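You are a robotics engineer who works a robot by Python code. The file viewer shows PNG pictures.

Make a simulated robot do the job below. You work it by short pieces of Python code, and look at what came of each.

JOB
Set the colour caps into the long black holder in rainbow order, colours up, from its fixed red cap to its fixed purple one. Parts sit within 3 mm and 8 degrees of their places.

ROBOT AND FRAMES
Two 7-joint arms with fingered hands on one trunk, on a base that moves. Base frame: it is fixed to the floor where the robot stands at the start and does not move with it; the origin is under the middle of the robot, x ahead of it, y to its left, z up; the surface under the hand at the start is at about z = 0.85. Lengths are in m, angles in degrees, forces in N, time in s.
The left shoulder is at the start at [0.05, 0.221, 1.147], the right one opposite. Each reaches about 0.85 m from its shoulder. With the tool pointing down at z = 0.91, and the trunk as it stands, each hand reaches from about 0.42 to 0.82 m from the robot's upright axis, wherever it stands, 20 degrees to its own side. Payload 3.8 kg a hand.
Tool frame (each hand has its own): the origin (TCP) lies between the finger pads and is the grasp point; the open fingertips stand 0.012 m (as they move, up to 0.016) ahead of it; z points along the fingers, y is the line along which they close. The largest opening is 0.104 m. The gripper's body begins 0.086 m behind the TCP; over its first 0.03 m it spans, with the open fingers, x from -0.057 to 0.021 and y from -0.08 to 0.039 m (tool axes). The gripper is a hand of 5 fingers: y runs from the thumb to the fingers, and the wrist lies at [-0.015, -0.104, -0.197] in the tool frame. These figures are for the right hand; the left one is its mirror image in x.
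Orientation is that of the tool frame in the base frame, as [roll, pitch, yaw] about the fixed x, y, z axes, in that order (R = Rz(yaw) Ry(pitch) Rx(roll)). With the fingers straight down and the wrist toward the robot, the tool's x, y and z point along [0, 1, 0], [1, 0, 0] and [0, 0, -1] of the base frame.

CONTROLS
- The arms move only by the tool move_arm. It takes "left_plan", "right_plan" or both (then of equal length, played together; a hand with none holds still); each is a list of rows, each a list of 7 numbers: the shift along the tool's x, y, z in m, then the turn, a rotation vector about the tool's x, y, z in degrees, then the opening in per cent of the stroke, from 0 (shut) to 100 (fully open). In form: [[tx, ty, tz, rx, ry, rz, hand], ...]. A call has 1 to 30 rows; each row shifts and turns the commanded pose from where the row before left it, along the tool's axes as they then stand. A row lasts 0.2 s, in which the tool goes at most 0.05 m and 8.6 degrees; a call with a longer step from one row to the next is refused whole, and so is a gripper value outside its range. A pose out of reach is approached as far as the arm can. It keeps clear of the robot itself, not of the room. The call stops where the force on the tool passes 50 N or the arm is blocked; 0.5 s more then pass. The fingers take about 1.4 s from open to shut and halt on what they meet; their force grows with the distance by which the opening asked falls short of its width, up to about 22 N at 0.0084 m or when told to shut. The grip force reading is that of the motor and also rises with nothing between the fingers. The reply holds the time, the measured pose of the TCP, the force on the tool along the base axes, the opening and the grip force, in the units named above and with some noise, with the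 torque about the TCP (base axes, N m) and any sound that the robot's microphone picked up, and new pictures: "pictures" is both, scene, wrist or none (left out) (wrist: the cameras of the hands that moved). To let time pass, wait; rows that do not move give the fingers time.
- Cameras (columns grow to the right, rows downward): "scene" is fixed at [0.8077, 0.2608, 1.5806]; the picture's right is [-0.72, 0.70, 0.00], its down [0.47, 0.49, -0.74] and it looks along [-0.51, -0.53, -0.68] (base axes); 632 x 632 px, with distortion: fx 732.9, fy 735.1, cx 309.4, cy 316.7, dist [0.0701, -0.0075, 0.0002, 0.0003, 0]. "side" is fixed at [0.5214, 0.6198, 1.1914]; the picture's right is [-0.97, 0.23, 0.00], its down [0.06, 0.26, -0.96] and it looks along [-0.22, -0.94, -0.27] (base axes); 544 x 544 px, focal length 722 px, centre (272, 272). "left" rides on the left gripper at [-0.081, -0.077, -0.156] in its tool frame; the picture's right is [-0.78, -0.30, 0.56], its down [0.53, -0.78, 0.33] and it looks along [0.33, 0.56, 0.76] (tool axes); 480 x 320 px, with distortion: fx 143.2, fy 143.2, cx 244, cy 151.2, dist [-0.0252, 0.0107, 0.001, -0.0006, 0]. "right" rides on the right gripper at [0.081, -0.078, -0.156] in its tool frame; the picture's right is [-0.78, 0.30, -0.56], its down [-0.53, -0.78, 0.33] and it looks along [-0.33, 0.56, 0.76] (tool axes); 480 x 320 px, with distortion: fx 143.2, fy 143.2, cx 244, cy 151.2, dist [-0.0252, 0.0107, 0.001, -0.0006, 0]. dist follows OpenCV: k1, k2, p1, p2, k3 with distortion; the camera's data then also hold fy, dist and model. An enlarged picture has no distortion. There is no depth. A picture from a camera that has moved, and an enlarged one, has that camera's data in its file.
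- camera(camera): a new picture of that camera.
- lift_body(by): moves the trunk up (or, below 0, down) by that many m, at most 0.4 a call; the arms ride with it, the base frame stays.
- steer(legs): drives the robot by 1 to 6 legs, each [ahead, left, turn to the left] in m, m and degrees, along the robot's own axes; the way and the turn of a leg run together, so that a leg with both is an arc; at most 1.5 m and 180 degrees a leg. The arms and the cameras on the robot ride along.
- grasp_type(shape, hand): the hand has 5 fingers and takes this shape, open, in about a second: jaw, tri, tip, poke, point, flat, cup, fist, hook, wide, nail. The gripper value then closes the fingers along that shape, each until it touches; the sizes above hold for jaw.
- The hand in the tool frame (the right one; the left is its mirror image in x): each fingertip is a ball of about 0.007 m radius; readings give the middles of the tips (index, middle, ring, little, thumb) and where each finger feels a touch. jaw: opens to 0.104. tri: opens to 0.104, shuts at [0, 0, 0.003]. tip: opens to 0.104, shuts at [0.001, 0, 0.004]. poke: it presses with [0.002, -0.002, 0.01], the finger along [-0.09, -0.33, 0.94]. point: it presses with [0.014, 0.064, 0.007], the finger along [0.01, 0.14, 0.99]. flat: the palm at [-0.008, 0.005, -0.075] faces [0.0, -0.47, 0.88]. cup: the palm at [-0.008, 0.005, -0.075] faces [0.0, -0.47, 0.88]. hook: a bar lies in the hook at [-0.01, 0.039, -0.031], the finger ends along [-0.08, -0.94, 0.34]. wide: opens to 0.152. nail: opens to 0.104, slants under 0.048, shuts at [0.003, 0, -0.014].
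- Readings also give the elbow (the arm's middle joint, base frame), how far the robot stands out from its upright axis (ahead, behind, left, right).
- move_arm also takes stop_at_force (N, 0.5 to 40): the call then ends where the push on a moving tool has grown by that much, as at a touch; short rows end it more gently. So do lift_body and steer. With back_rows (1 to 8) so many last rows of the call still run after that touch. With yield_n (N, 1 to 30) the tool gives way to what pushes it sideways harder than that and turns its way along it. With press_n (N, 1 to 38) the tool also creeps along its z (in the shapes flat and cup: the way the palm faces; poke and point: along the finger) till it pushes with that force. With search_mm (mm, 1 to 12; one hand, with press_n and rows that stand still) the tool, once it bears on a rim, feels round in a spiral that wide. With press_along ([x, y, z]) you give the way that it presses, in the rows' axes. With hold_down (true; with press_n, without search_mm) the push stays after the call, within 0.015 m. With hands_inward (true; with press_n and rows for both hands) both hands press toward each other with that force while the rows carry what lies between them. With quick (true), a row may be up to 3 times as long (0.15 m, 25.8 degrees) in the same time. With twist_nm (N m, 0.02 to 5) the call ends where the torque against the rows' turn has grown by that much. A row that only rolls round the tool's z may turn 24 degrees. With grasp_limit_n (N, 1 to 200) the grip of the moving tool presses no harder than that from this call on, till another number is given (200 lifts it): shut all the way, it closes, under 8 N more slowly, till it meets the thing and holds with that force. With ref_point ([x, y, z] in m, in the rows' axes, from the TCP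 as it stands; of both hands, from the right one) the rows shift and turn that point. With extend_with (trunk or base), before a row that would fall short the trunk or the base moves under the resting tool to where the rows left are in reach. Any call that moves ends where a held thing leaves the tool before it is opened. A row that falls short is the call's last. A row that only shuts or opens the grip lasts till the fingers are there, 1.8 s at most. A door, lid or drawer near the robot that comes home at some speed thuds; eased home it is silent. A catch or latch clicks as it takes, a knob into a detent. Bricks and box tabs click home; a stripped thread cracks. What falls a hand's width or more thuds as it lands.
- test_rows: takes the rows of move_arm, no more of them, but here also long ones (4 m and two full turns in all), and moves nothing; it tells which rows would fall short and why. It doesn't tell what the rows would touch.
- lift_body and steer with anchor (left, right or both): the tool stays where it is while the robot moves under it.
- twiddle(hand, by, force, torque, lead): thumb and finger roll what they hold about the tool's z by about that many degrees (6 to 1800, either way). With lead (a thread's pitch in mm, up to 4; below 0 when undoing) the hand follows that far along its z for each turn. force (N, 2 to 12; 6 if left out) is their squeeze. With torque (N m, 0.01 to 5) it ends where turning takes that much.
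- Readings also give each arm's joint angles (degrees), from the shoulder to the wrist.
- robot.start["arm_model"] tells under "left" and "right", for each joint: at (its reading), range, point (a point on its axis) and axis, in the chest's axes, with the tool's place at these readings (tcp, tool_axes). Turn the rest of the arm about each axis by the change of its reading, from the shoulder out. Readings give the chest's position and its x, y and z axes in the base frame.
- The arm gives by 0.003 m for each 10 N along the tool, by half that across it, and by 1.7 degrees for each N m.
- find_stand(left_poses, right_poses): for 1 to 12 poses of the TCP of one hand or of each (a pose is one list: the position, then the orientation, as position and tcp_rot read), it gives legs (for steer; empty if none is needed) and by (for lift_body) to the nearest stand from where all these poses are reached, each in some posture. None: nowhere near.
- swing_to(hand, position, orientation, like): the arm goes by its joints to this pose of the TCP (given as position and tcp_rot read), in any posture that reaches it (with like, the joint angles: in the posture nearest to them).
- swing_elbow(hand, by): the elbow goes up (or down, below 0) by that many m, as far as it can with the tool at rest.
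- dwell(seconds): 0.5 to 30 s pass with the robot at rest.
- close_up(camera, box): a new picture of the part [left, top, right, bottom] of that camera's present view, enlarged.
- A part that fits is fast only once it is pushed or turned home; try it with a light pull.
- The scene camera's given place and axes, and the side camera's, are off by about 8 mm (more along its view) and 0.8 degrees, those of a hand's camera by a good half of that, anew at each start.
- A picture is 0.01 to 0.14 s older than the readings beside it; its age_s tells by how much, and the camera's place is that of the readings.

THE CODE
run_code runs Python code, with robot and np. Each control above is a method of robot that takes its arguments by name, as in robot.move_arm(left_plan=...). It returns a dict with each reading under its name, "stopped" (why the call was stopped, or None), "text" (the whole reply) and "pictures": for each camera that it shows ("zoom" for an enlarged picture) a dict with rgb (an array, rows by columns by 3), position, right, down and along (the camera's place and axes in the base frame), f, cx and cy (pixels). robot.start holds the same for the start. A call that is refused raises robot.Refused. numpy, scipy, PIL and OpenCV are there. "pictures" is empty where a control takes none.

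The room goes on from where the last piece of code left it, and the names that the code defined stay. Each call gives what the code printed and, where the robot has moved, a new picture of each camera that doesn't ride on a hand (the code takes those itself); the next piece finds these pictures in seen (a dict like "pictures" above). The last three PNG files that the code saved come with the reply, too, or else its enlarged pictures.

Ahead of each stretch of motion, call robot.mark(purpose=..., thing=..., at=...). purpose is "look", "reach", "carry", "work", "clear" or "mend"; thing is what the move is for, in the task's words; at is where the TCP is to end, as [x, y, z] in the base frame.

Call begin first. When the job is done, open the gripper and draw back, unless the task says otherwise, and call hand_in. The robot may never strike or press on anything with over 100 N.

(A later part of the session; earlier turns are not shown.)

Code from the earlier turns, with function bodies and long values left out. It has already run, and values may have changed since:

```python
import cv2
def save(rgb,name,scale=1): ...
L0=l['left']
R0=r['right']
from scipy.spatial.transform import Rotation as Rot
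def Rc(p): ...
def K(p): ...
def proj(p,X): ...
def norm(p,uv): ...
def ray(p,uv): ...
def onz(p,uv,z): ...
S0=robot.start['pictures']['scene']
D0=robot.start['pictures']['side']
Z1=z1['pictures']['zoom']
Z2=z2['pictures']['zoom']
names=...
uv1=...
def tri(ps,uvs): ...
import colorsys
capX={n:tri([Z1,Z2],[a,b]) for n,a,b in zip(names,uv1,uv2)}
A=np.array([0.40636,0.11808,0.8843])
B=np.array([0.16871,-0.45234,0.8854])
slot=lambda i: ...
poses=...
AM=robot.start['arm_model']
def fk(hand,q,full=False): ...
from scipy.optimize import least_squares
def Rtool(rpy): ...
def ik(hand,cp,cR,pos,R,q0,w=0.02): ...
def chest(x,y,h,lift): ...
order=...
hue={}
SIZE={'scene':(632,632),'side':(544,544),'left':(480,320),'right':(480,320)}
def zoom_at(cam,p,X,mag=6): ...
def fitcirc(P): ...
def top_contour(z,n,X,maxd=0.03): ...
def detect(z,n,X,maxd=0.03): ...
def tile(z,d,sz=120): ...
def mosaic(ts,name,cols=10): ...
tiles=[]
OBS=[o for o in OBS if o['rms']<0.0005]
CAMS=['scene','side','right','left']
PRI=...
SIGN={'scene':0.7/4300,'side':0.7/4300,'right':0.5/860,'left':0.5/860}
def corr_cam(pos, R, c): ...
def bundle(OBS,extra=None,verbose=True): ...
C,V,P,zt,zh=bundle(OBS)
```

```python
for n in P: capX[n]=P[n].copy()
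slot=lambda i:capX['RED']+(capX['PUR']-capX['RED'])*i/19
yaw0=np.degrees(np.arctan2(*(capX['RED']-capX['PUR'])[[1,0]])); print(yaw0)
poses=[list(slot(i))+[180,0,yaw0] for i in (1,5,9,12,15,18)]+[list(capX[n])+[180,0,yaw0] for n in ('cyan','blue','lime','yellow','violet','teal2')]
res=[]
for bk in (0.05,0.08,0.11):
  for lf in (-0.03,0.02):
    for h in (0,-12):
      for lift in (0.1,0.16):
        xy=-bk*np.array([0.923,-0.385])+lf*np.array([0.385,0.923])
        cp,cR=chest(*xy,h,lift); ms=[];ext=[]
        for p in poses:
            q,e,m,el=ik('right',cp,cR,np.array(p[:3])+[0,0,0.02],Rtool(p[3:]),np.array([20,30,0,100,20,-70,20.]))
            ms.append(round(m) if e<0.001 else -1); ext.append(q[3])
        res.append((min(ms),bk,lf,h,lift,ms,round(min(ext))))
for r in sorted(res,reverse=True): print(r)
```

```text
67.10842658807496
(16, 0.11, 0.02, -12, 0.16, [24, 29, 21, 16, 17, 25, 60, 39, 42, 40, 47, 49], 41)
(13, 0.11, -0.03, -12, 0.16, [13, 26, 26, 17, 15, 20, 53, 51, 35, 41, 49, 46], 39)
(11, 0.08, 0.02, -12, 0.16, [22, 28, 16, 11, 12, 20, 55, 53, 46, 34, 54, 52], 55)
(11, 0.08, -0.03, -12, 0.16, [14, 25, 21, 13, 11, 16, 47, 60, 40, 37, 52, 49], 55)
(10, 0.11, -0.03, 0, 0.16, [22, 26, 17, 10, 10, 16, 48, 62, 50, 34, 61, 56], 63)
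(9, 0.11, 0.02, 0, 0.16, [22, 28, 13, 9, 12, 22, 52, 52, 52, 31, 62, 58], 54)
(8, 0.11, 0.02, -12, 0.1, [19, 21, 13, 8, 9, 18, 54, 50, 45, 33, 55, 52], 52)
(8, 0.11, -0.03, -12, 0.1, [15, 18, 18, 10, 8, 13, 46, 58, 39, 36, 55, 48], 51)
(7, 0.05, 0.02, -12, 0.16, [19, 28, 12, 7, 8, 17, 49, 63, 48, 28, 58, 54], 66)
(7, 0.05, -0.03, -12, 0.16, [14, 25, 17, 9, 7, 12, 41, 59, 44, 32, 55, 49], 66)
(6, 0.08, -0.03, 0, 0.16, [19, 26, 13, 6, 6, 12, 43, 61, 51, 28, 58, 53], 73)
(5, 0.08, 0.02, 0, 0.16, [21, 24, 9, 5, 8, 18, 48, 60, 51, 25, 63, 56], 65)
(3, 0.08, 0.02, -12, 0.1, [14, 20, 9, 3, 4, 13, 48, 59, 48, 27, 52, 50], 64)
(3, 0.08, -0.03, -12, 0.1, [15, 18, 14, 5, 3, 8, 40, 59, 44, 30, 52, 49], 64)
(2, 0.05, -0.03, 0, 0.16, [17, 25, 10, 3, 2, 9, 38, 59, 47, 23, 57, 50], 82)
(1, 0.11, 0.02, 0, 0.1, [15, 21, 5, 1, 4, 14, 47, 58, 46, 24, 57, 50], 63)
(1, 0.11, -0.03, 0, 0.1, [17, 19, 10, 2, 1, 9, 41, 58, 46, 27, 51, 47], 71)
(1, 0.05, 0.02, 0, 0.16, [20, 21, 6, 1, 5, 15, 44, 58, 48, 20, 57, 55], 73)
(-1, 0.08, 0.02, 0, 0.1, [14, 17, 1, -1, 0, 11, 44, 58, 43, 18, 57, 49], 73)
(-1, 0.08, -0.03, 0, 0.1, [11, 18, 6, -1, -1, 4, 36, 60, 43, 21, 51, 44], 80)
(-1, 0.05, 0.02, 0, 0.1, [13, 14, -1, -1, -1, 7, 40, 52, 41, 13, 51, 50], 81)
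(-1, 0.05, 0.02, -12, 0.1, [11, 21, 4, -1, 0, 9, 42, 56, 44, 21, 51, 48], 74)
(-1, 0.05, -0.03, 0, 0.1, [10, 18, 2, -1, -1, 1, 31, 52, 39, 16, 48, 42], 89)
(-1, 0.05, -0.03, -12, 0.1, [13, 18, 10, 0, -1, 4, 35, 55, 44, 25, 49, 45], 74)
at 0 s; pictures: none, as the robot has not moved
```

```python
robot.mark(purpose='reach',thing='colour caps',at=[0.11,-0.50,1.22])
r=robot.lift_body(by=0.17); print(r['text'])
r=robot.steer(legs=[[-0.09,0.055,-14]]); print(r['text']); ST=r
```

```text
time_s: 2.6
left_position: [0.4253, -0.072, 1.3508]
left_tcp_rot: [-179.8, -0.1, 90.1]
left_wrist_force: [-0.2, -0.3, 0.1]
left_moment: [0.01, 0.03, 0.0]
left_width: 0.1039
left_grip_force: 0.2
left_shape: jaw
left_fingertips: [[-0.0055, 0.0585, 0.0034], [0.0111, 0.0593, 0.004], [0.0274, 0.0603, 0.0002], [0.0429, 0.0572, -0.0189], [-0.0002, -0.0596, 0.003]]
left_joint angles: [98.1, 5.5, -59.7, 92.8, 58.8, -115.1, 72.2]
left_elbow: [0.3002, 0.222, 1.3787]
right_position: [0.3237, -0.5011, 1.2231]
right_tcp_rot: [-179.9, 0.0, 90.0]
right_wrist_force: [0.4, 0.5, 0.0]
right_moment: [-0.02, 0.0, -0.01]
right_width: 0.1034
right_grip_force: 0.1
right_shape: jaw
right_fingertips: [[0.0058, 0.0584, 0.0032], [-0.0103, 0.0589, 0.0042], [-0.0278, 0.059, -0.0001], [-0.0438, 0.0568, -0.0182], [-0.0004, -0.0592, 0.0015]]
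right_joint angles: [0.6, 50.1, 51.8, 117.8, 64.9, -109.7, -5.3]
right_elbow: [0.0325, -0.4599, 1.1584]
trunk travel left (down, up): [-0.395, 0.061]
robot x, y, heading: [0.0012, -0.0003, -0.1]
stands out: [0.501, 0.316, 0.306, 0.563]
chest position: [-0.026, -0.0007, 1.3271]
chest axes: [[0.9999, 0.0, -0.011], [0.0, 1.0, 0.0001], [0.011, -0.0001, 0.9999]]
time_s: 4.5
left_position: [0.313, -0.1074, 1.3518]
left_tcp_rot: [-179.8, -0.2, 76.0]
left_wrist_force: [1.2, 0.5, -0.1]
left_moment: [-0.03, 0.06, -0.01]
left_width: 0.1039
left_grip_force: 0.0
left_shape: jaw
left_fingertips: [[-0.0055, 0.0585, 0.0034], [0.0111, 0.0593, 0.004], [0.0274, 0.0603, 0.0002], [0.0429, 0.0572, -0.0189], [-0.0002, -0.0596, 0.003]]
left_joint angles: [98.2, 5.4, -59.6, 92.7, 58.8, -115.2, 72.2]
left_elbow: [0.2644, 0.2071, 1.3789]
right_position: [0.1112, -0.4988, 1.2236]
right_tcp_rot: [180.0, -0.1, 76.0]
right_wrist_force: [0.1, 0.2, 0.5]
right_moment: [-0.01, -0.01, 0.01]
right_width: 0.1036
right_grip_force: 0.1
right_shape: jaw
right_fingertips: [[0.0058, 0.0584, 0.0032], [-0.0103, 0.0589, 0.0042], [-0.0278, 0.059, -0.0001], [-0.0438, 0.0568, -0.0182], [-0.0004, -0.0592, 0.0015]]
right_joint angles: [0.7, 50.3, 51.9, 117.7, 65.0, -109.7, -5.2]
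right_elbow: [-0.1637, -0.3881, 1.1565]
trunk travel left (down, up): [-0.396, 0.061]
robot x, y, heading: [-0.0806, 0.0628, -14.2]
stands out: [0.501, 0.376, 0.319, 0.563]
chest position: [-0.1079, 0.0727, 1.3254]
chest axes: [[0.9699, -0.2431, -0.0117], [0.2431, 0.97, 0.0001], [0.0113, -0.0029, 0.9999]]
at 5 s; pictures: scene, side
```

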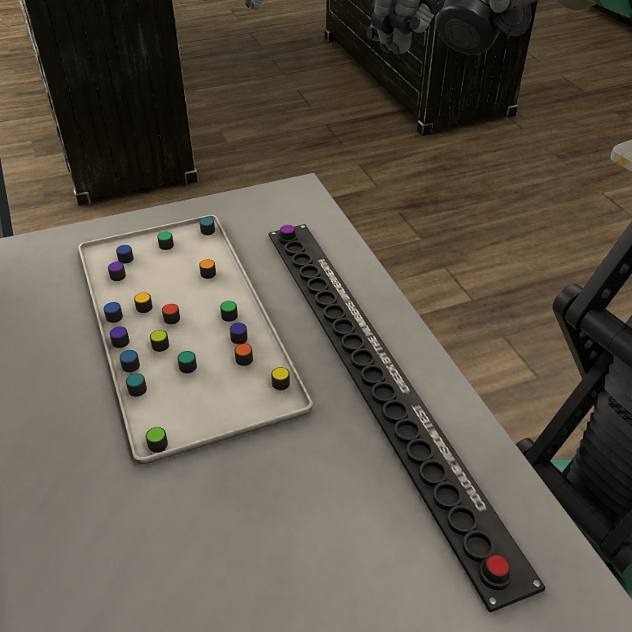

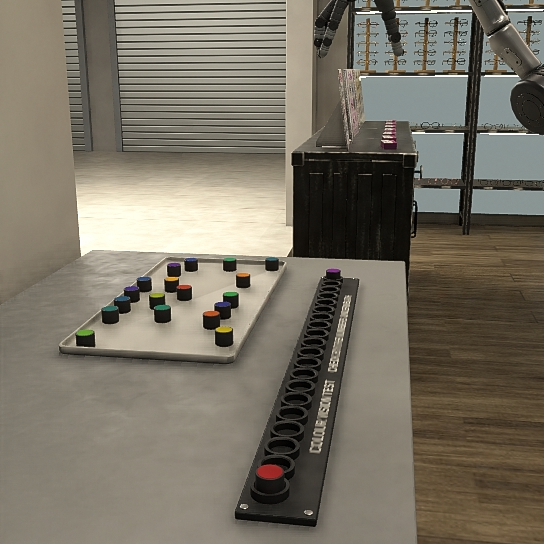

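```python
cp=np.array(ST['chest position']); cR=np.array(ST['chest axes']).T
for p in poses:
    q,e,m,el=ik('right',cp,cR,np.array(p[:3]),Rtool(p[3:]),np.array([20,30,0,100,20,-70,20.]))
    print('  ',np.round(p[:2],2),q.round(),round(e,4),round(m),el.round(2))
VN=[0]
def look(cam,ns,add=True,maxd=0.012,tiles=None,verbose=False):
    p=robot.camera(camera=cam)['pictures'][cam]; VN[0]+=1; out=[]
    pc=dict(p); pos,R=corr_cam(np.array(p['position']),Rc(p),C[cam]); pc.update(position=pos,right=R[0],down=R[1],along=R[2])
    for n in ns:
        if (capX[n]-pos)@R[2]<0.03: continue
        z=zoom_at(cam,pc,capX[n])
        if z is None: continue
        zc=cc_(z,cam)
        d=detect(zc,n,capX[n],maxd)
        if d is None or d['rms']>0.0004 or abs(d['r']-0.0104)>0.0008:
            if verbose: print(cam,n,'bad',None if d is None else (d['r'],d['rms']))
            continue
        d.update(cam=cam,view=cam+(str(VN[0]) if cam in('left','right') else '0'),pos=np.array(z['position']),R=Rc(z)); out.append(d)
        if tiles is not None: tiles.append(tile(z,d))
        if verbose: print(cam,n,((d['xy']-capX[n][:2])*1e3).round(2),round(d['r']*1e3,2),round(d['rms']*1e3,2))
    if add: OBS.extend(out)
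    return p,out
def cc_(p,cam):
    pc=dict(p); pos,R=corr_cam(np.array(p['position']),Rc(p),C[cam]); pc.update(position=pos,right=R[0],down=R[1],along=R[2]); return pc
hue['RED']=0.6;hue['PUR']=296
pr,_=look('right',order+['RED','PUR']); pl,_=look('left',order+['RED','PUR'])
C,V,P,zt,zh=bundle(OBS)
for n in P: capX[n]=P[n].copy()
print(capX['RED'],capX['PUR'])
def circ(c,r,z,n=60):
    a=np.linspace(0,2*np.pi,n,endpoint=False); return np.c_[c[0]+r*np.cos(a),c[1]+r*np.sin(a),np.full(n,z)]
def dots(im,uv,col=(255,255,0)):
    for u,v in np.round(uv).astype(int):
        if 0<=u<im.shape[1] and 0<=v<im.shape[0]: im[v,u]=col
ims=[];RZ=[]
for i in (1,4,7,10,13,16.5):
    z=cc_(zoom_at('scene',cc_(S0,'scene'),slot(i)-[0,0,.01]),'scene'); RZ.append(z)
    im=np.clip(z['rgb'].astype(float)*2.5,0,255).astype(np.uint8)
    for k in range(20):
        dots(im,proj(z,circ(slot(k),0.0126,zh-0.011))); dots(im,proj(z,circ(slot(k),0.016,zh-0.011)),(0,255,255))
    ims.append(im)
mosaic(ims,'m.png',3)
```

```text
[0.39 0.08] [ 50.  -3. -85.  69.  12. -79.  89.] 0.0 20 [ 0.1  -0.16  1.14]
   [ 0.34 -0.05] [ 18.  12. -52.  97. -11. -80.  62.] 0.0 35 [-0.03 -0.21  1.05]
   [ 0.28 -0.17] [  3.  27. -34. 112.  -5. -73.  51.] 0.0 32 [-0.12 -0.27  1.06]
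   [ 0.25 -0.26] [ -4.  46. -27. 117.   7. -63.  54.] 0.0 27 [-0.16 -0.35  1.11]
   [ 0.21 -0.35] [-18.  58. -12. 115.  19. -50.  51.] 0.0 29 [-0.21 -0.38  1.17]
   [ 0.17 -0.44] [-21.  24.  23. 108.  32. -58.  -4.] 0.0 36 [-0.22 -0.26  1.07]
   [ 0.23 -0.59] [  7.  38.  14.  68.  46. -52. -20.] 0.0 61 [-0.12 -0.35  1.11]
   [ 0.37 -0.62] [ 55.  30.   6.  11.  35. -35. -38.] 0.0153 9 [ 0.06 -0.35  1.2 ]
   [ 0.55 -0.28] [ 62.   0. -42.  11.  21. -33.  28.] 0.0107 9 [ 0.14 -0.2   1.2 ]
   [ 0.38 -0.25] [ 19.  27. -33.  90.   8. -64.  43.] 0.0 50 [-0.05 -0.29  1.08]
   [ 0.49 -0.47] [ 60.  15. -11.  11.  23. -32.  -8.] 0.0098 9 [ 0.11 -0.28  1.2 ]
   [ 0.52 -0.37] [ 60.   6.  -5.  11.   3. -33.   7.] 0.0054 9 [ 0.13 -0.24  1.2 ]
scene [-4.  -6.7 15.1] [-0.05  0.25 -0.19]
side [ 3.6 -6.4  6.4] [ 0.22 -0.18 -0.26]
right [-1.5 -0.2  1.1] [-0.09  0.01  0.53]
left [ 2.5  0.2 -2.4] [ 0.23  0.23 -0.03]
z 0.8755 0.8794 sd mm [2.57 2.57 2.31 2.24 1.68 1.64] cost 11.5 258
scene0 20 0.19; side0 20 0.15; right0 18 0.22; left0 9 0.26; right1 19 0.25; left2 19 0.3; 
[0.39790648 0.10123698 0.87941067] [ 0.15662805 -0.47384747  0.87941067]
at 5 s; pictures: m.png
```

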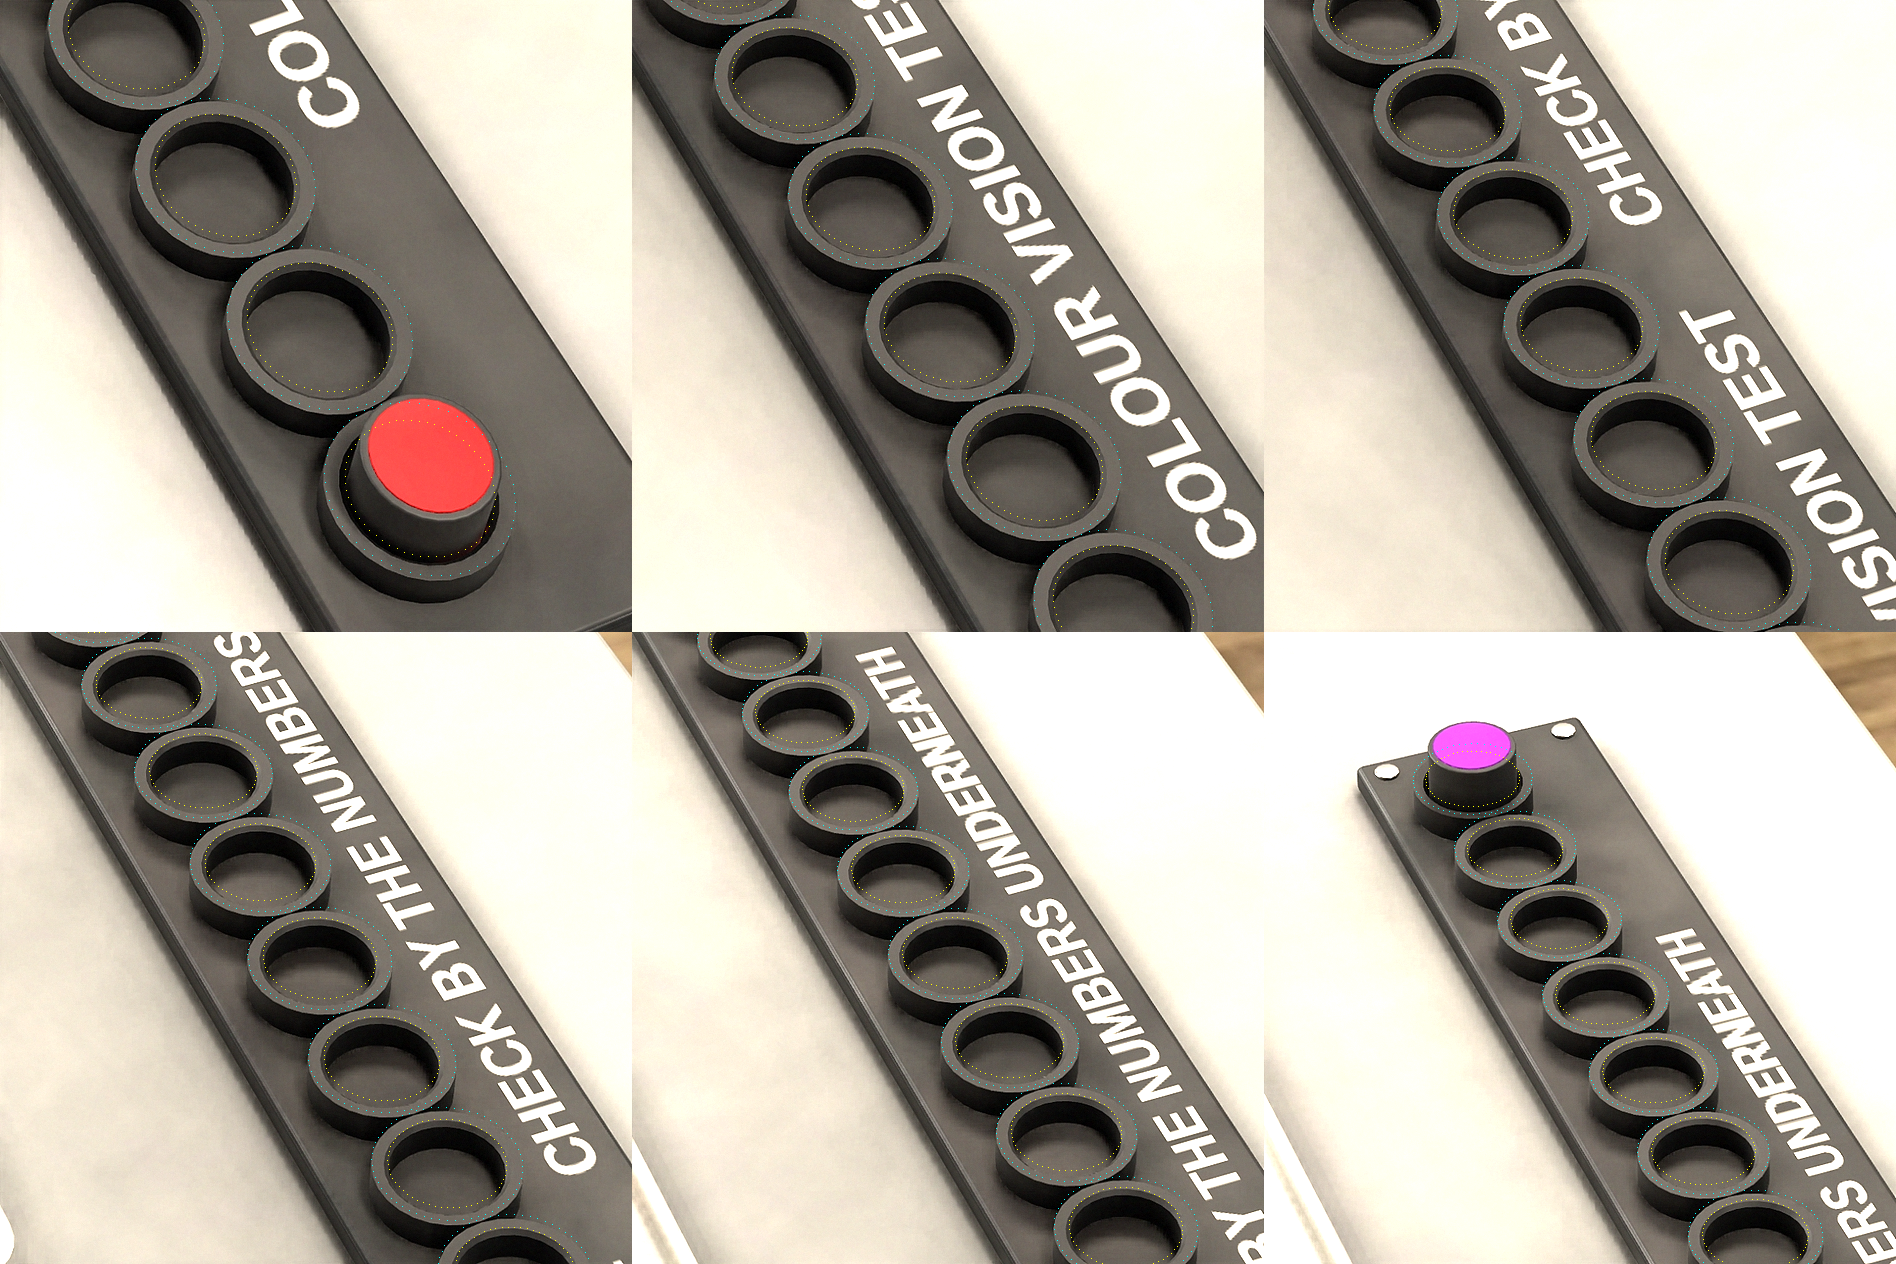

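```python
print(robot.find_stand(right_poses=[[float(v) for v in p] for p in poses])['text'])
Rz=Rot.from_euler('z',-14.2,degrees=True).as_matrix()
for fw,dl in [(0,-0.04),(0,-0.06),(0.04,0),(0.06,0)]:
    fr=-dl/0.17
    cp2=cp+Rz@np.array([fw+0.037*fr*0.6,0,dl]); cR2=Rz@Rot.from_euler('y',0.63+7.5*fr*0.6,degrees=True).as_matrix()
    out=[]
    for p in poses:
        q,e,m,el=ik('right',cp2,cR2,np.array(p[:3]),Rtool(p[3:]),np.array([20,30,0,100,20,-70,20.]))
        out.append((round(m) if e<0.001 else -1,round(q[3])))
    print(fw,dl,out)
```

```text
legs: [[0.075, 0.0, 0.0], [0.0, 0.0, 15.0]]
by: 0.0
0 -0.04 [(22, 77), (29, 103), (25, 119), (21, 123), (22, 122), (30, 114), (57, 76), (-1, 12), (23, 25), (46, 97), (24, 26), (32, 34)]
0 -0.06 [(22, 80), (26, 106), (22, 122), (17, 127), (19, 125), (27, 117), (55, 79), (22, 24), (33, 35), (42, 100), (34, 36), (39, 41)]
0.04 0 [(22, 77), (34, 103), (25, 119), (21, 123), (23, 121), (31, 113), (59, 77), (25, 27), (36, 40), (45, 99), (38, 40), (43, 45)]
0.06 0 [(23, 81), (33, 107), (22, 122), (18, 126), (20, 124), (28, 116), (56, 81), (38, 40), (41, 51), (41, 103), (48, 51), (45, 55)]
at 5 s; pictures: scene, side
```

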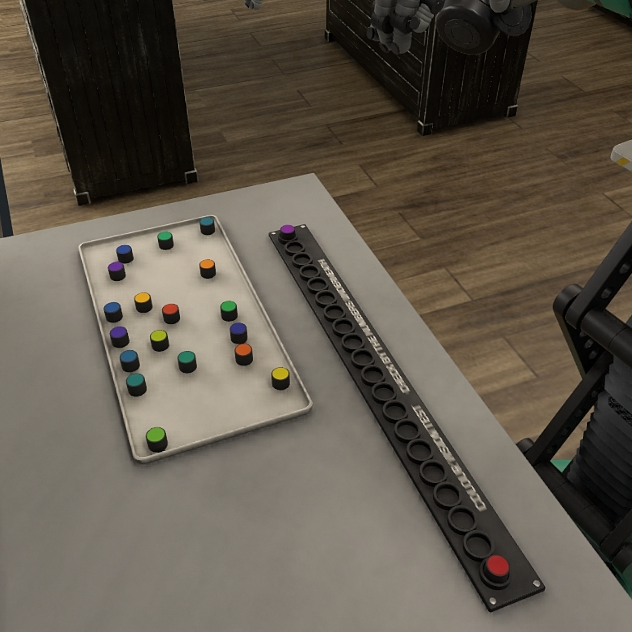

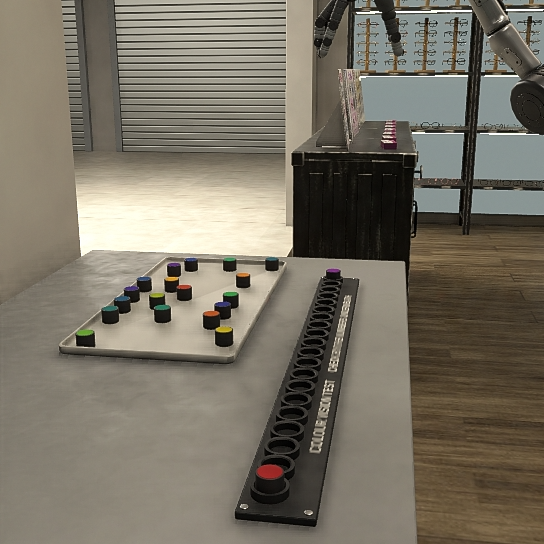

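```python
for p in poses:
    r=robot.find_stand(right_poses=[[float(v) for v in p]]); print(np.round(p[:2],3),r['text'].replace('\n',' '))
save(np.zeros((8,8,3)),'x.png')
```

```text
[0.388 0.077] legs: [] by: -0.1
[ 0.336 -0.046] legs: [] by: 0.0
[ 0.284 -0.168] legs: [] by: 0.0
[ 0.245 -0.26 ] legs: [] by: 0.0
[ 0.207 -0.352] legs: [] by: 0.0
[ 0.168 -0.444] legs: [] by: 0.0
[ 0.233 -0.589] legs: [] by: -0.1
[ 0.373 -0.621] legs: [[0.075, -0.075, 0.0]] by: -0.1
[ 0.554 -0.281] legs: [] by: -0.3
[ 0.378 -0.249] legs: [] by: 0.0
[ 0.486 -0.466] legs: [[0.075, 0.0, 0.0]] by: -0.2
[ 0.52  -0.374] legs: [] by: -0.3
at 5 s; pictures: scene, side, x.png
```

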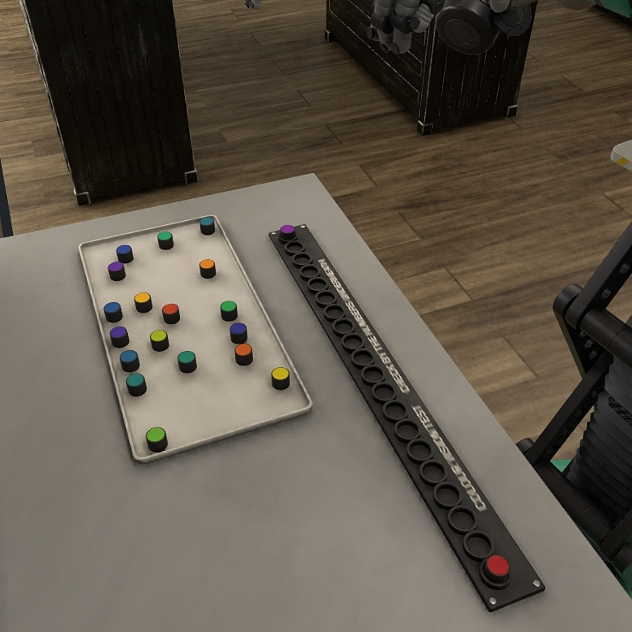

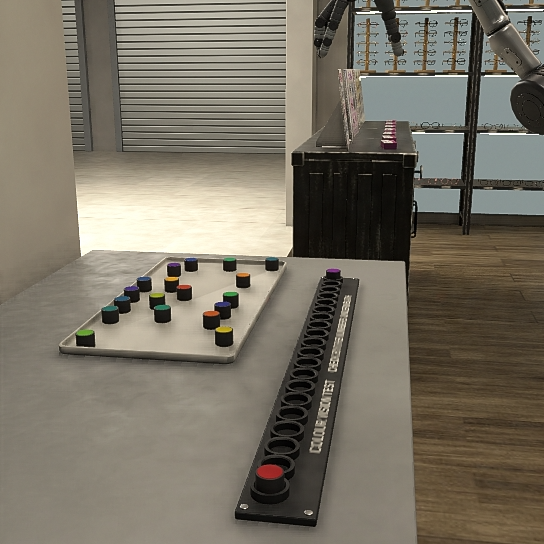

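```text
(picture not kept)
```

```python
def row(p0,R0_,p1,R1,g):
    return [float(v) for v in np.r_[R0_.T@(np.array(p1)-p0),np.degrees(Rot.from_matrix(R0_.T@R1).as_rotvec()),g]]
def cur(r,h='right'): return np.array(r[h+'_position']),Rtool(r[h+'_tcp_rot'])
p0,R0_=cur(ST)
for p in poses:
    r=robot.test_rows(right_plan=[row(p0,R0_,p[:3],Rtool(p[3:]),50)]); print(np.round(p[:2],3),r['text'].replace('\n',' | '))
```

```text
[0.388 0.077] every row is in reach | right fingertips at the last pose, as now bent (base frame): [[0.442, 0.06, 0.873], [0.437, 0.044, 0.872], [0.43, 0.028, 0.876], [0.422, 0.015, 0.895], [0.332, 0.1, 0.874]]
[ 0.336 -0.046] every row is in reach | right fingertips at the last pose, as now bent (base frame): [[0.39, -0.063, 0.873], [0.385, -0.079, 0.872], [0.378, -0.095, 0.876], [0.37, -0.108, 0.895], [0.28, -0.023, 0.874]]
[ 0.284 -0.168] every row is in reach | right fingertips at the last pose, as now bent (base frame): [[0.339, -0.185, 0.873], [0.333, -0.201, 0.872], [0.326, -0.217, 0.876], [0.319, -0.23, 0.895], [0.229, -0.145, 0.874]]
[ 0.245 -0.26 ] every row is in reach | right fingertips at the last pose, as now bent (base frame): [[0.3, -0.277, 0.873], [0.294, -0.293, 0.872], [0.287, -0.309, 0.876], [0.28, -0.322, 0.895], [0.19, -0.237, 0.874]]
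[ 0.207 -0.352] every row is in reach | right fingertips at the last pose, as now bent (base frame): [[0.261, -0.369, 0.873], [0.255, -0.385, 0.872], [0.249, -0.401, 0.876], [0.241, -0.414, 0.895], [0.151, -0.329, 0.874]]
[ 0.168 -0.444] every row is in reach | right fingertips at the last pose, as now bent (base frame): [[0.222, -0.461, 0.873], [0.216, -0.477, 0.872], [0.21, -0.493, 0.876], [0.202, -0.506, 0.895], [0.112, -0.421, 0.874]]
[ 0.233 -0.589] every row is in reach | right fingertips at the last pose, as now bent (base frame): [[0.287, -0.606, 0.869], [0.281, -0.622, 0.868], [0.274, -0.637, 0.872], [0.267, -0.65, 0.891], [0.177, -0.565, 0.87]]
[ 0.373 -0.621] right hand would fall short: row 1 (row 1: the arm is stretched; short by 0.027 m and 1.0 degrees; the last pose is in reach with the trunk moved by -0.15 m; with extend_with the robot looks for a place from which the rows are in reach) | right fingertips at the last pose, as now bent (base frame): [[0.428, -0.638, 0.869], [0.422, -0.654, 0.868], [0.415, -0.669, 0.872], [0.408, -0.682, 0.891], [0.317, -0.598, 0.87]]
[ 0.554 -0.281] right hand would fall short: row 1 (row 1: the arm is stretched; short by 0.016 m and 0.0 degrees; the last pose is in reach with the trunk moved by -0.15 m; with extend_with the robot looks for a place from which the rows are in reach) | right fingertips at the last pose, as now bent (base frame): [[0.608, -0.298, 0.869], [0.602, -0.315, 0.868], [0.596, -0.33, 0.872], [0.588, -0.343, 0.891], [0.498, -0.258, 0.87]]
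[ 0.378 -0.249] every row is in reach | right fingertips at the last pose, as now bent (base frame): [[0.432, -0.266, 0.869], [0.426, -0.282, 0.868], [0.42, -0.298, 0.872], [0.412, -0.311, 0.891], [0.322, -0.226, 0.87]]
[ 0.486 -0.466] right hand would fall short: row 1 (row 1: the arm is stretched; short by 0.015 m and 0.0 degrees; the last pose is in reach with the trunk moved by -0.15 m; with extend_with the robot looks for a place from which the rows are in reach) | right fingertips at the last pose, as now bent (base frame): [[0.54, -0.483, 0.869], [0.534, -0.499, 0.868], [0.527, -0.515, 0.872], [0.52, -0.528, 0.891], [0.43, -0.443, 0.87]]
[ 0.52  -0.374] right hand would fall short: row 1 (row 1: the arm is stretched; short by 0.007 m and 0.0 degrees; the last pose is in reach with the trunk moved by -0.1 m; with extend_with the robot looks for a place from which the rows are in reach) | right fingertips at the last pose, as now bent (base frame): [[0.574, -0.391, 0.869], [0.569, -0.407, 0.868], [0.562, -0.423, 0.872], [0.554, -0.436, 0.891], [0.464, -0.351, 0.87]]
at 5 s; pictures: scene, side
```

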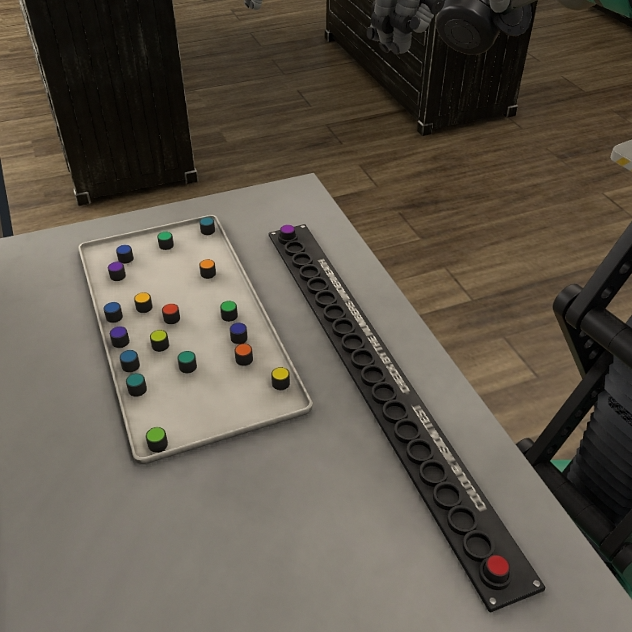

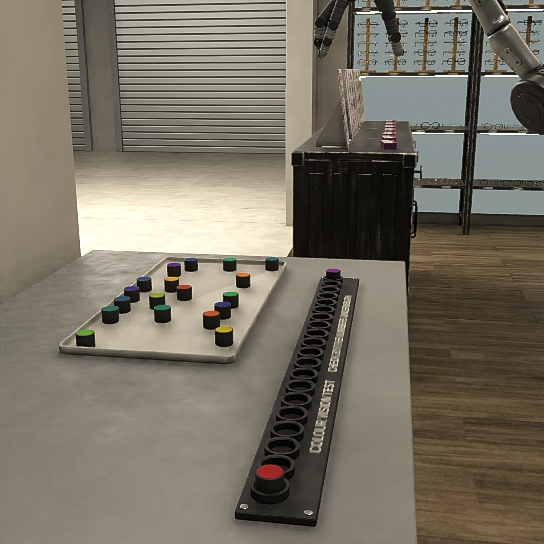

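```python
robot.mark(purpose='reach',thing='colour caps',at=[0.165,-0.53,1.22])
r=robot.steer(legs=[[0.062,-0.02,0]]); print(r['robot x, y, heading'],r['stopped'])
r=robot.grasp_type(shape='tip',hand='right'); print(r['text']); ST=r
cp=np.array(ST['chest position']); cR=np.array(ST['chest axes']).T
p0,R0_=cur(ST)
for p in poses:
    r=robot.test_rows(right_plan=[row(p0,R0_,p[:3],Rtool(p[3:]),50)]); print(np.round(p[:2],3),r['text'].split('\n')[0])
pr,_=look('right',order+['RED','PUR']); pl,_=look('left',order+['RED','PUR'])
save(pr['rgb'],'r.png',2)
```

```text
[-0.0261, 0.0275, -14.2] None
time_s: 7.3
left_position: [0.3663, -0.1417, 1.3523]
left_tcp_rot: [-179.8, -0.2, 76.0]
left_wrist_force: [0.8, -0.2, -0.4]
left_moment: [0.01, 0.0, 0.01]
left_width: 0.1039
left_grip_force: 0.0
left_shape: jaw
left_fingertips: [[-0.0055, 0.0585, 0.0034], [0.0111, 0.0593, 0.004], [0.0274, 0.0603, 0.0002], [0.0429, 0.0572, -0.0189], [-0.0002, -0.0596, 0.003]]
left_joint angles: [98.2, 5.4, -59.6, 92.7, 58.8, -115.2, 72.1]
left_elbow: [0.3199, 0.1742, 1.3811]
right_position: [0.1642, -0.5332, 1.2247]
right_tcp_rot: [180.0, -0.1, 76.0]
right_wrist_force: [0.2, -0.1, 1.2]
right_moment: [0.03, -0.01, -0.02]
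right_width: 0.0977
right_grip_force: 0.0
right_shape: tip
right_fingertips: [[0.0006, 0.058, 0.0023], [-0.0088, -0.0033, -0.042], [-0.0247, -0.0069, -0.0529], [-0.0365, -0.0094, -0.0551], [-0.0004, -0.0592, 0.0015]]
right_joint angles: [0.7, 50.3, 51.9, 117.7, 65.0, -109.8, -5.2]
right_elbow: [-0.1097, -0.4218, 1.1579]
trunk travel left (down, up): [-0.396, 0.061]
robot x, y, heading: [-0.0263, 0.0276, -14.2]
stands out: [0.5, 0.377, 0.32, 0.564]
chest position: [-0.0529, 0.0366, 1.3249]
chest axes: [[0.97, -0.243, -0.0109], [0.243, 0.97, 0.0001], [0.0106, -0.0028, 0.9999]]
[0.388 0.077] right hand would fall short: row 1 (row 1: joint 4 at its end (1 is at the shoulder); short by 0.53 m and 7.0 degrees; another posture of the arm reaches the last pose; with extend_with the robot looks for a place from which the rows are in reach)
[ 0.336 -0.046] right hand would fall short: row 1 (row 1: joint 4 at its end (1 is at the shoulder); short by 0.409 m and 5.0 degrees; another posture of the arm reaches the last pose; with extend_with the robot looks for a place from which the rows are in reach)
[ 0.284 -0.168] every row is in reach
[ 0.245 -0.26 ] every row is in reach
[ 0.207 -0.352] every row is in reach
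[ 0.168 -0.444] every row is in reach
[ 0.233 -0.589] every row is in reach
[ 0.373 -0.621] every row is in reach
[ 0.554 -0.281] every row is in reach
[ 0.378 -0.249] every row is in reach
[ 0.486 -0.466] every row is in reach
[ 0.52  -0.374] every row is in reach
at 18 s; pictures: scene, side, r.png
```

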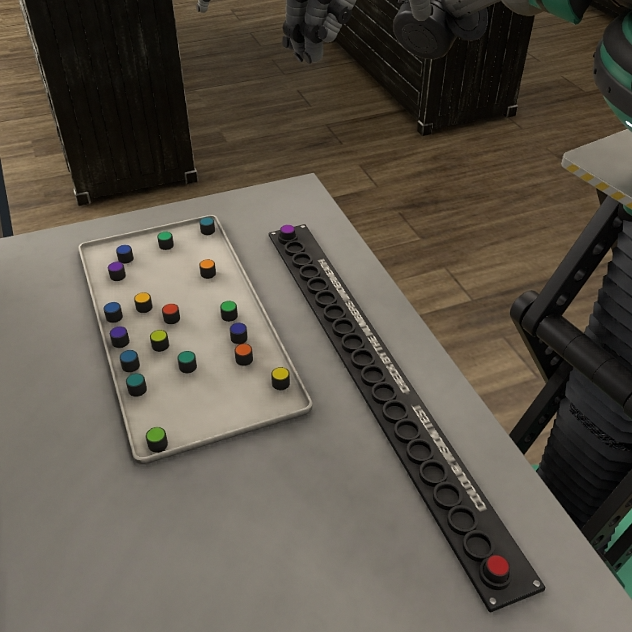

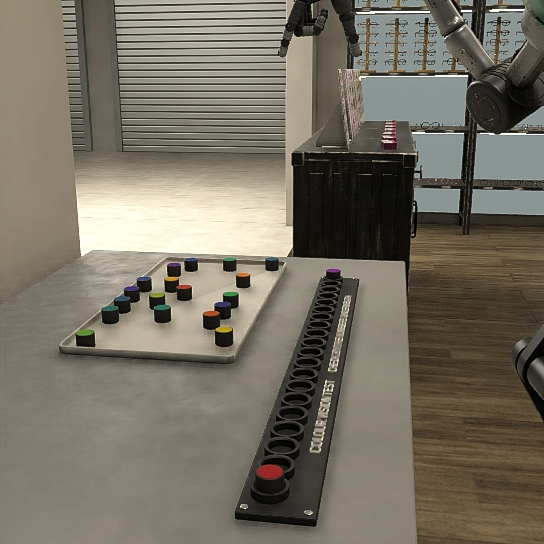

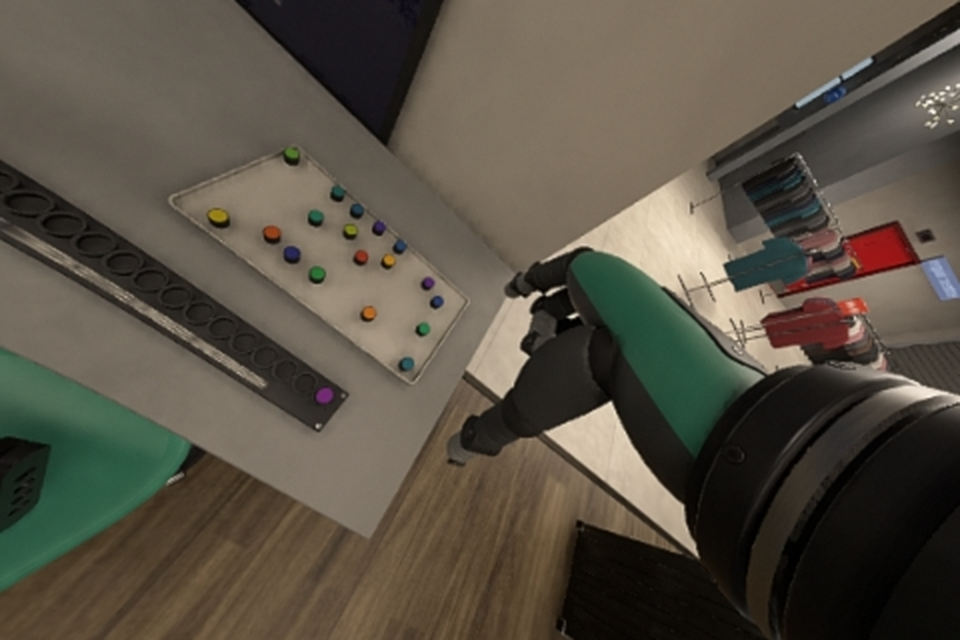

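```python
C,V,P,zt,zh=bundle(OBS)
for n in P: capX[n]=P[n].copy()
print(capX['RED'],capX['PUR'])
Z1c=cc_(Z1,'scene'); Z2c=cc_(Z2,'side')
for zz in (zt-0.012,zt-0.010):
    print(onz(Z1c,[(33,103),(352,35),(580,481),(166,608)],zz).round(4))
    print(onz(Z2c,[(252,168),(518,177),(402,384),(16,360)],zz).round(4))
zs=[]
for n in ('lime','yellow'):
    z=zoom_at('side',cc_(D0,'side'),capX[n]-[0,0,.01]); zs.append(z)
    z=zoom_at('scene',cc_(S0,'scene'),capX[n]-[0,0,.01]); zs.append(z)
ims=[]
for z,cam,n in zip(zs,['side','scene']*2,['lime','lime','yellow','yellow']):
    z=cc_(z,cam); im=np.clip(z['rgb']*1.5,0,255).astype(np.uint8)
    dots(im,proj(z,circ(capX[n],0.0116,zt-0.001)));dots(im,proj(z,circ(capX[n],0.0116,zt-0.019)),(0,255,255))
    ims.append(im[:544,:544])
mosaic(ims,'m.png',2)
```

```text
scene [-4.1 -6.7 13.5] [-0.04  0.21 -0.23]
side [ 3.3 -6.2  4.4] [ 0.23 -0.23 -0.27]
right [-2.1  0.1  0.5] [-0.08  0.01  0.47]
left [ 2.1  0.9 -2.7] [ 0.17  0.25 -0.  ]
z 0.8752 0.8792 sd mm [2.54 2.54 2.14 2.05 1.58 1.54] cost 19.0 342
scene0 20 0.18; side0 20 0.16; right0 18 0.22; left0 9 0.28; right1 19 0.3; left2 19 0.34; right3 19 0.26; left4 17 0.28; 
[0.39796981 0.10232574 0.87918137] [ 0.15583568 -0.47341068  0.87918137]
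[[ 0.4074 -0.6935  0.8632]
 [ 0.2005 -0.6033  0.8632]
 [ 0.3759 -0.1892  0.8632]
 [ 0.5838 -0.2755  0.8632]]
[[ 0.4098 -0.6896  0.8632]
 [ 0.1981 -0.6054  0.8632]
 [ 0.3739 -0.1859  0.8632]
 [ 0.584  -0.2752  0.8632]]
[[ 0.4085 -0.6909  0.8652]
 [ 0.2021 -0.6009  0.8652]
 [ 0.3771 -0.1879  0.8652]
 [ 0.5844 -0.274   0.8652]]
[[ 0.4104 -0.6818  0.8652]
 [ 0.2001 -0.5981  0.8652]
 [ 0.3747 -0.1811  0.8652]
 [ 0.5836 -0.2699  0.8652]]
at 21 s; pictures: m.png
```

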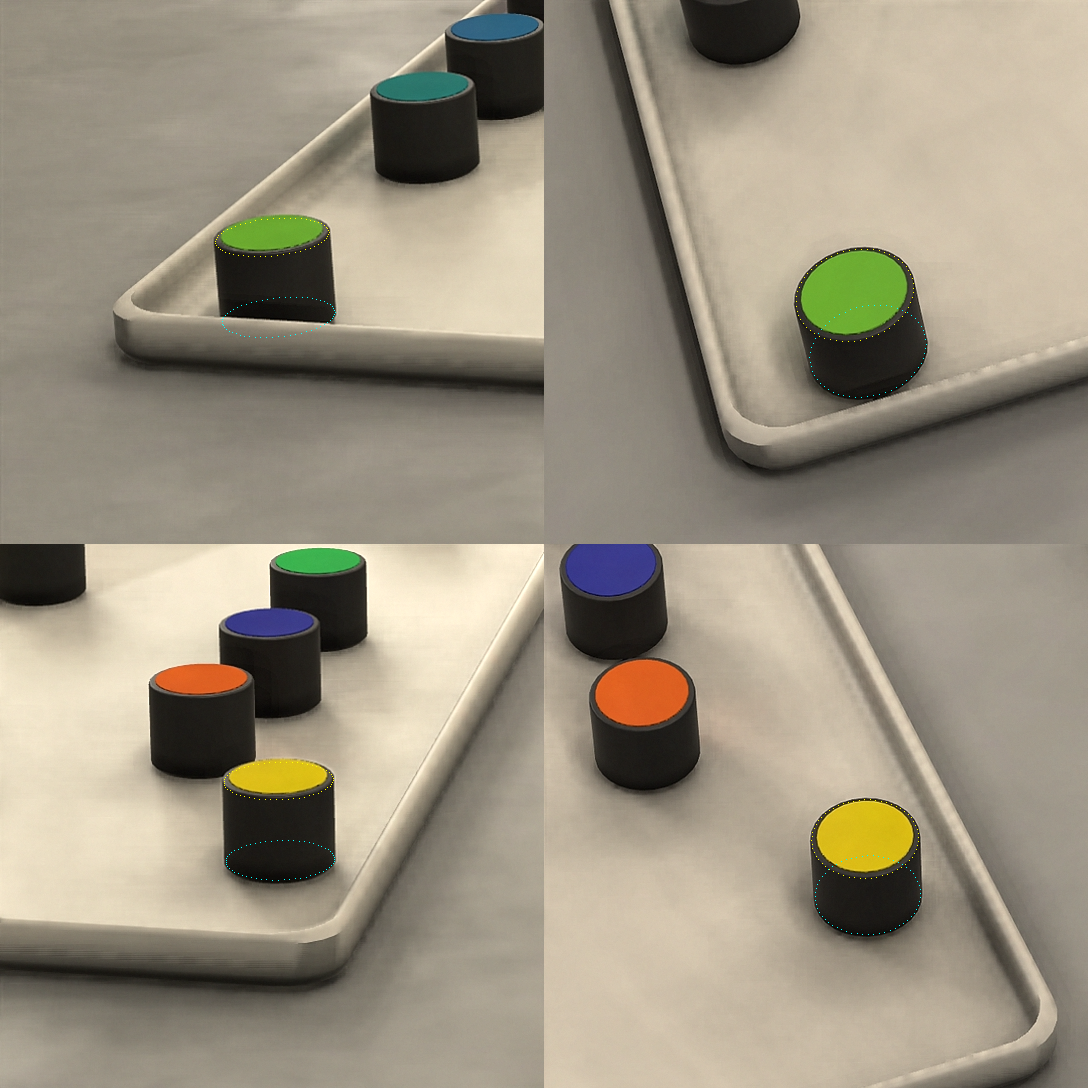

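```python
TR=np.array([[0.4085,-0.692],[0.1995,-0.604],[0.375,-0.188],[0.584,-0.275]])
def rimd(p):
    ds=[]
    for i in range(4):
        a,b=TR[i],TR[(i+1)%4]; t=np.clip((p-a)@(b-a)/((b-a)@(b-a)),0,1); ds.append(np.linalg.norm(p-a-t*(b-a)))
    return min(ds)
def clear(n,yaw,rest,half=0.027):
    y=Rtool([180,0,yaw])[:2,1]; cs=[];rs=[]
    for s in (1,-1):
        for h in (0.019,half,half+0.004):
            p=capX[n][:2]+s*h*y
            cs+= [np.linalg.norm(p-capX[m][:2])-0.0118-0.007 for m in rest]
            rs.append(rimd(p))
    return min(cs+[0.05]),min(rs)
ys=list(range(27,118,10)); print(ys)
for i,n in enumerate(order):
    print(n.ljust(7),' '.join('%3d/%2d'%tuple(np.round(np.array(clear(n,y,order[i+1:]))*1e3).clip(-99,99)) for y in ys))
print(robot.test_rows(left_plan=[row(*cur(ST,'left'),[0.36,0.40,1.22],Rtool([180,0,100]),100)])['text'])
save(np.zeros((8,8,3)),'x.png')
```

```text
[27, 37, 47, 57, 67, 77, 87, 97, 107, 117]
red       2/74   5/71   9/68  14/67  20/66  24/67  19/68  14/71  10/74   7/77
ored     18/33  21/30  24/28  26/26  26/26  22/26  19/28  15/30  10/33   5/37
orange   50/29  50/26  50/24  50/22  50/22  50/22  50/24  50/26  50/29  50/33
amber    14/42   8/39   3/36  -1/35  -5/35  -5/35  -3/36   2/39   7/42  12/46
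yellow   50/ 1  50/ 2  50/ 0  50/ 2  50/ 2  50/ 2  50/ 1  50/ 1  50/ 1  50/ 5
ygreen    8/46   7/43   8/41  10/39   9/39   5/39   2/41   2/43   3/46   7/50
lime     50/ 1  50/ 2  50/ 0  50/ 1  50/ 2  50/ 1  50/ 0  50/ 2  50/ 0  50/ 1
green    19/27  24/24  28/21  31/20  34/19  31/20  28/21  24/23  19/27  13/30
green2   35/24  30/28  25/33  22/38  19/44  18/38  19/33  22/28  26/24  30/20
teal1    30/72  28/68  27/66  27/65  24/64  23/65  24/66  26/68  29/71  33/75
teal2    16/ 0  21/ 1  24/ 1  28/ 3  31/ 3  28/ 3  24/ 2  21/ 0  16/ 0  11/ 4
cyan     50/ 0  50/ 0  50/ 2  50/ 3  50/ 3  50/ 3  50/ 2  50/ 0  50/ 0  50/ 4
blue3    18/ 0  23/ 1  28/ 1  31/ 2  34/ 3  34/ 2  31/ 1  28/ 1  23/ 0  18/ 4
blue2    24/ 1  29/ 2  33/ 3  36/ 3  38/ 2  35/ 2  32/ 3  28/ 2  22/ 0  17/ 1
blue     24/35  27/36  26/34  23/32  20/32  16/32  11/33   5/36   0/35  -4/31
indigo   50/27  50/24  50/22  50/20  50/20  50/20  50/22  50/24  50/27  50/31
violet   50/ 1  50/ 3  50/ 2  50/ 1  50/ 1  50/ 1  50/ 2  50/ 3  50/ 1  50/ 0
purple   50/19  50/16  50/14  50/13  50/12  50/13  50/14  50/16  50/19  50/23
every row is in reach
left fingertips at the last pose, as now bent (base frame): [[0.419, 0.403, 1.216], [0.417, 0.42, 1.215], [0.415, 0.437, 1.219], [0.409, 0.451, 1.238], [0.303, 0.389, 1.217]]
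at 23 s; pictures: scene, side, x.png
```

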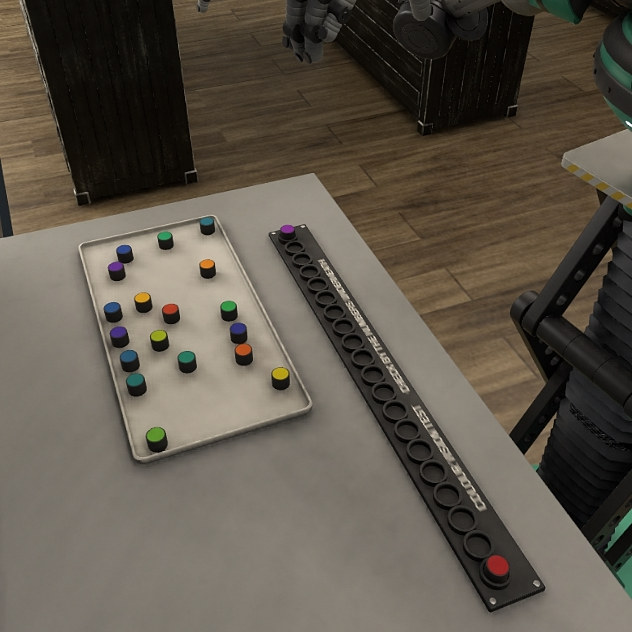

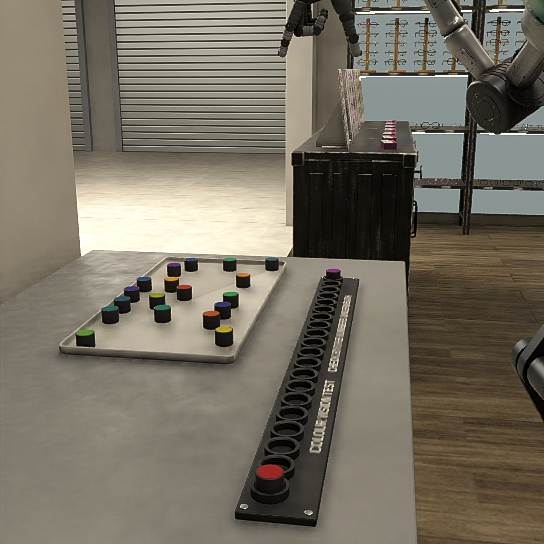

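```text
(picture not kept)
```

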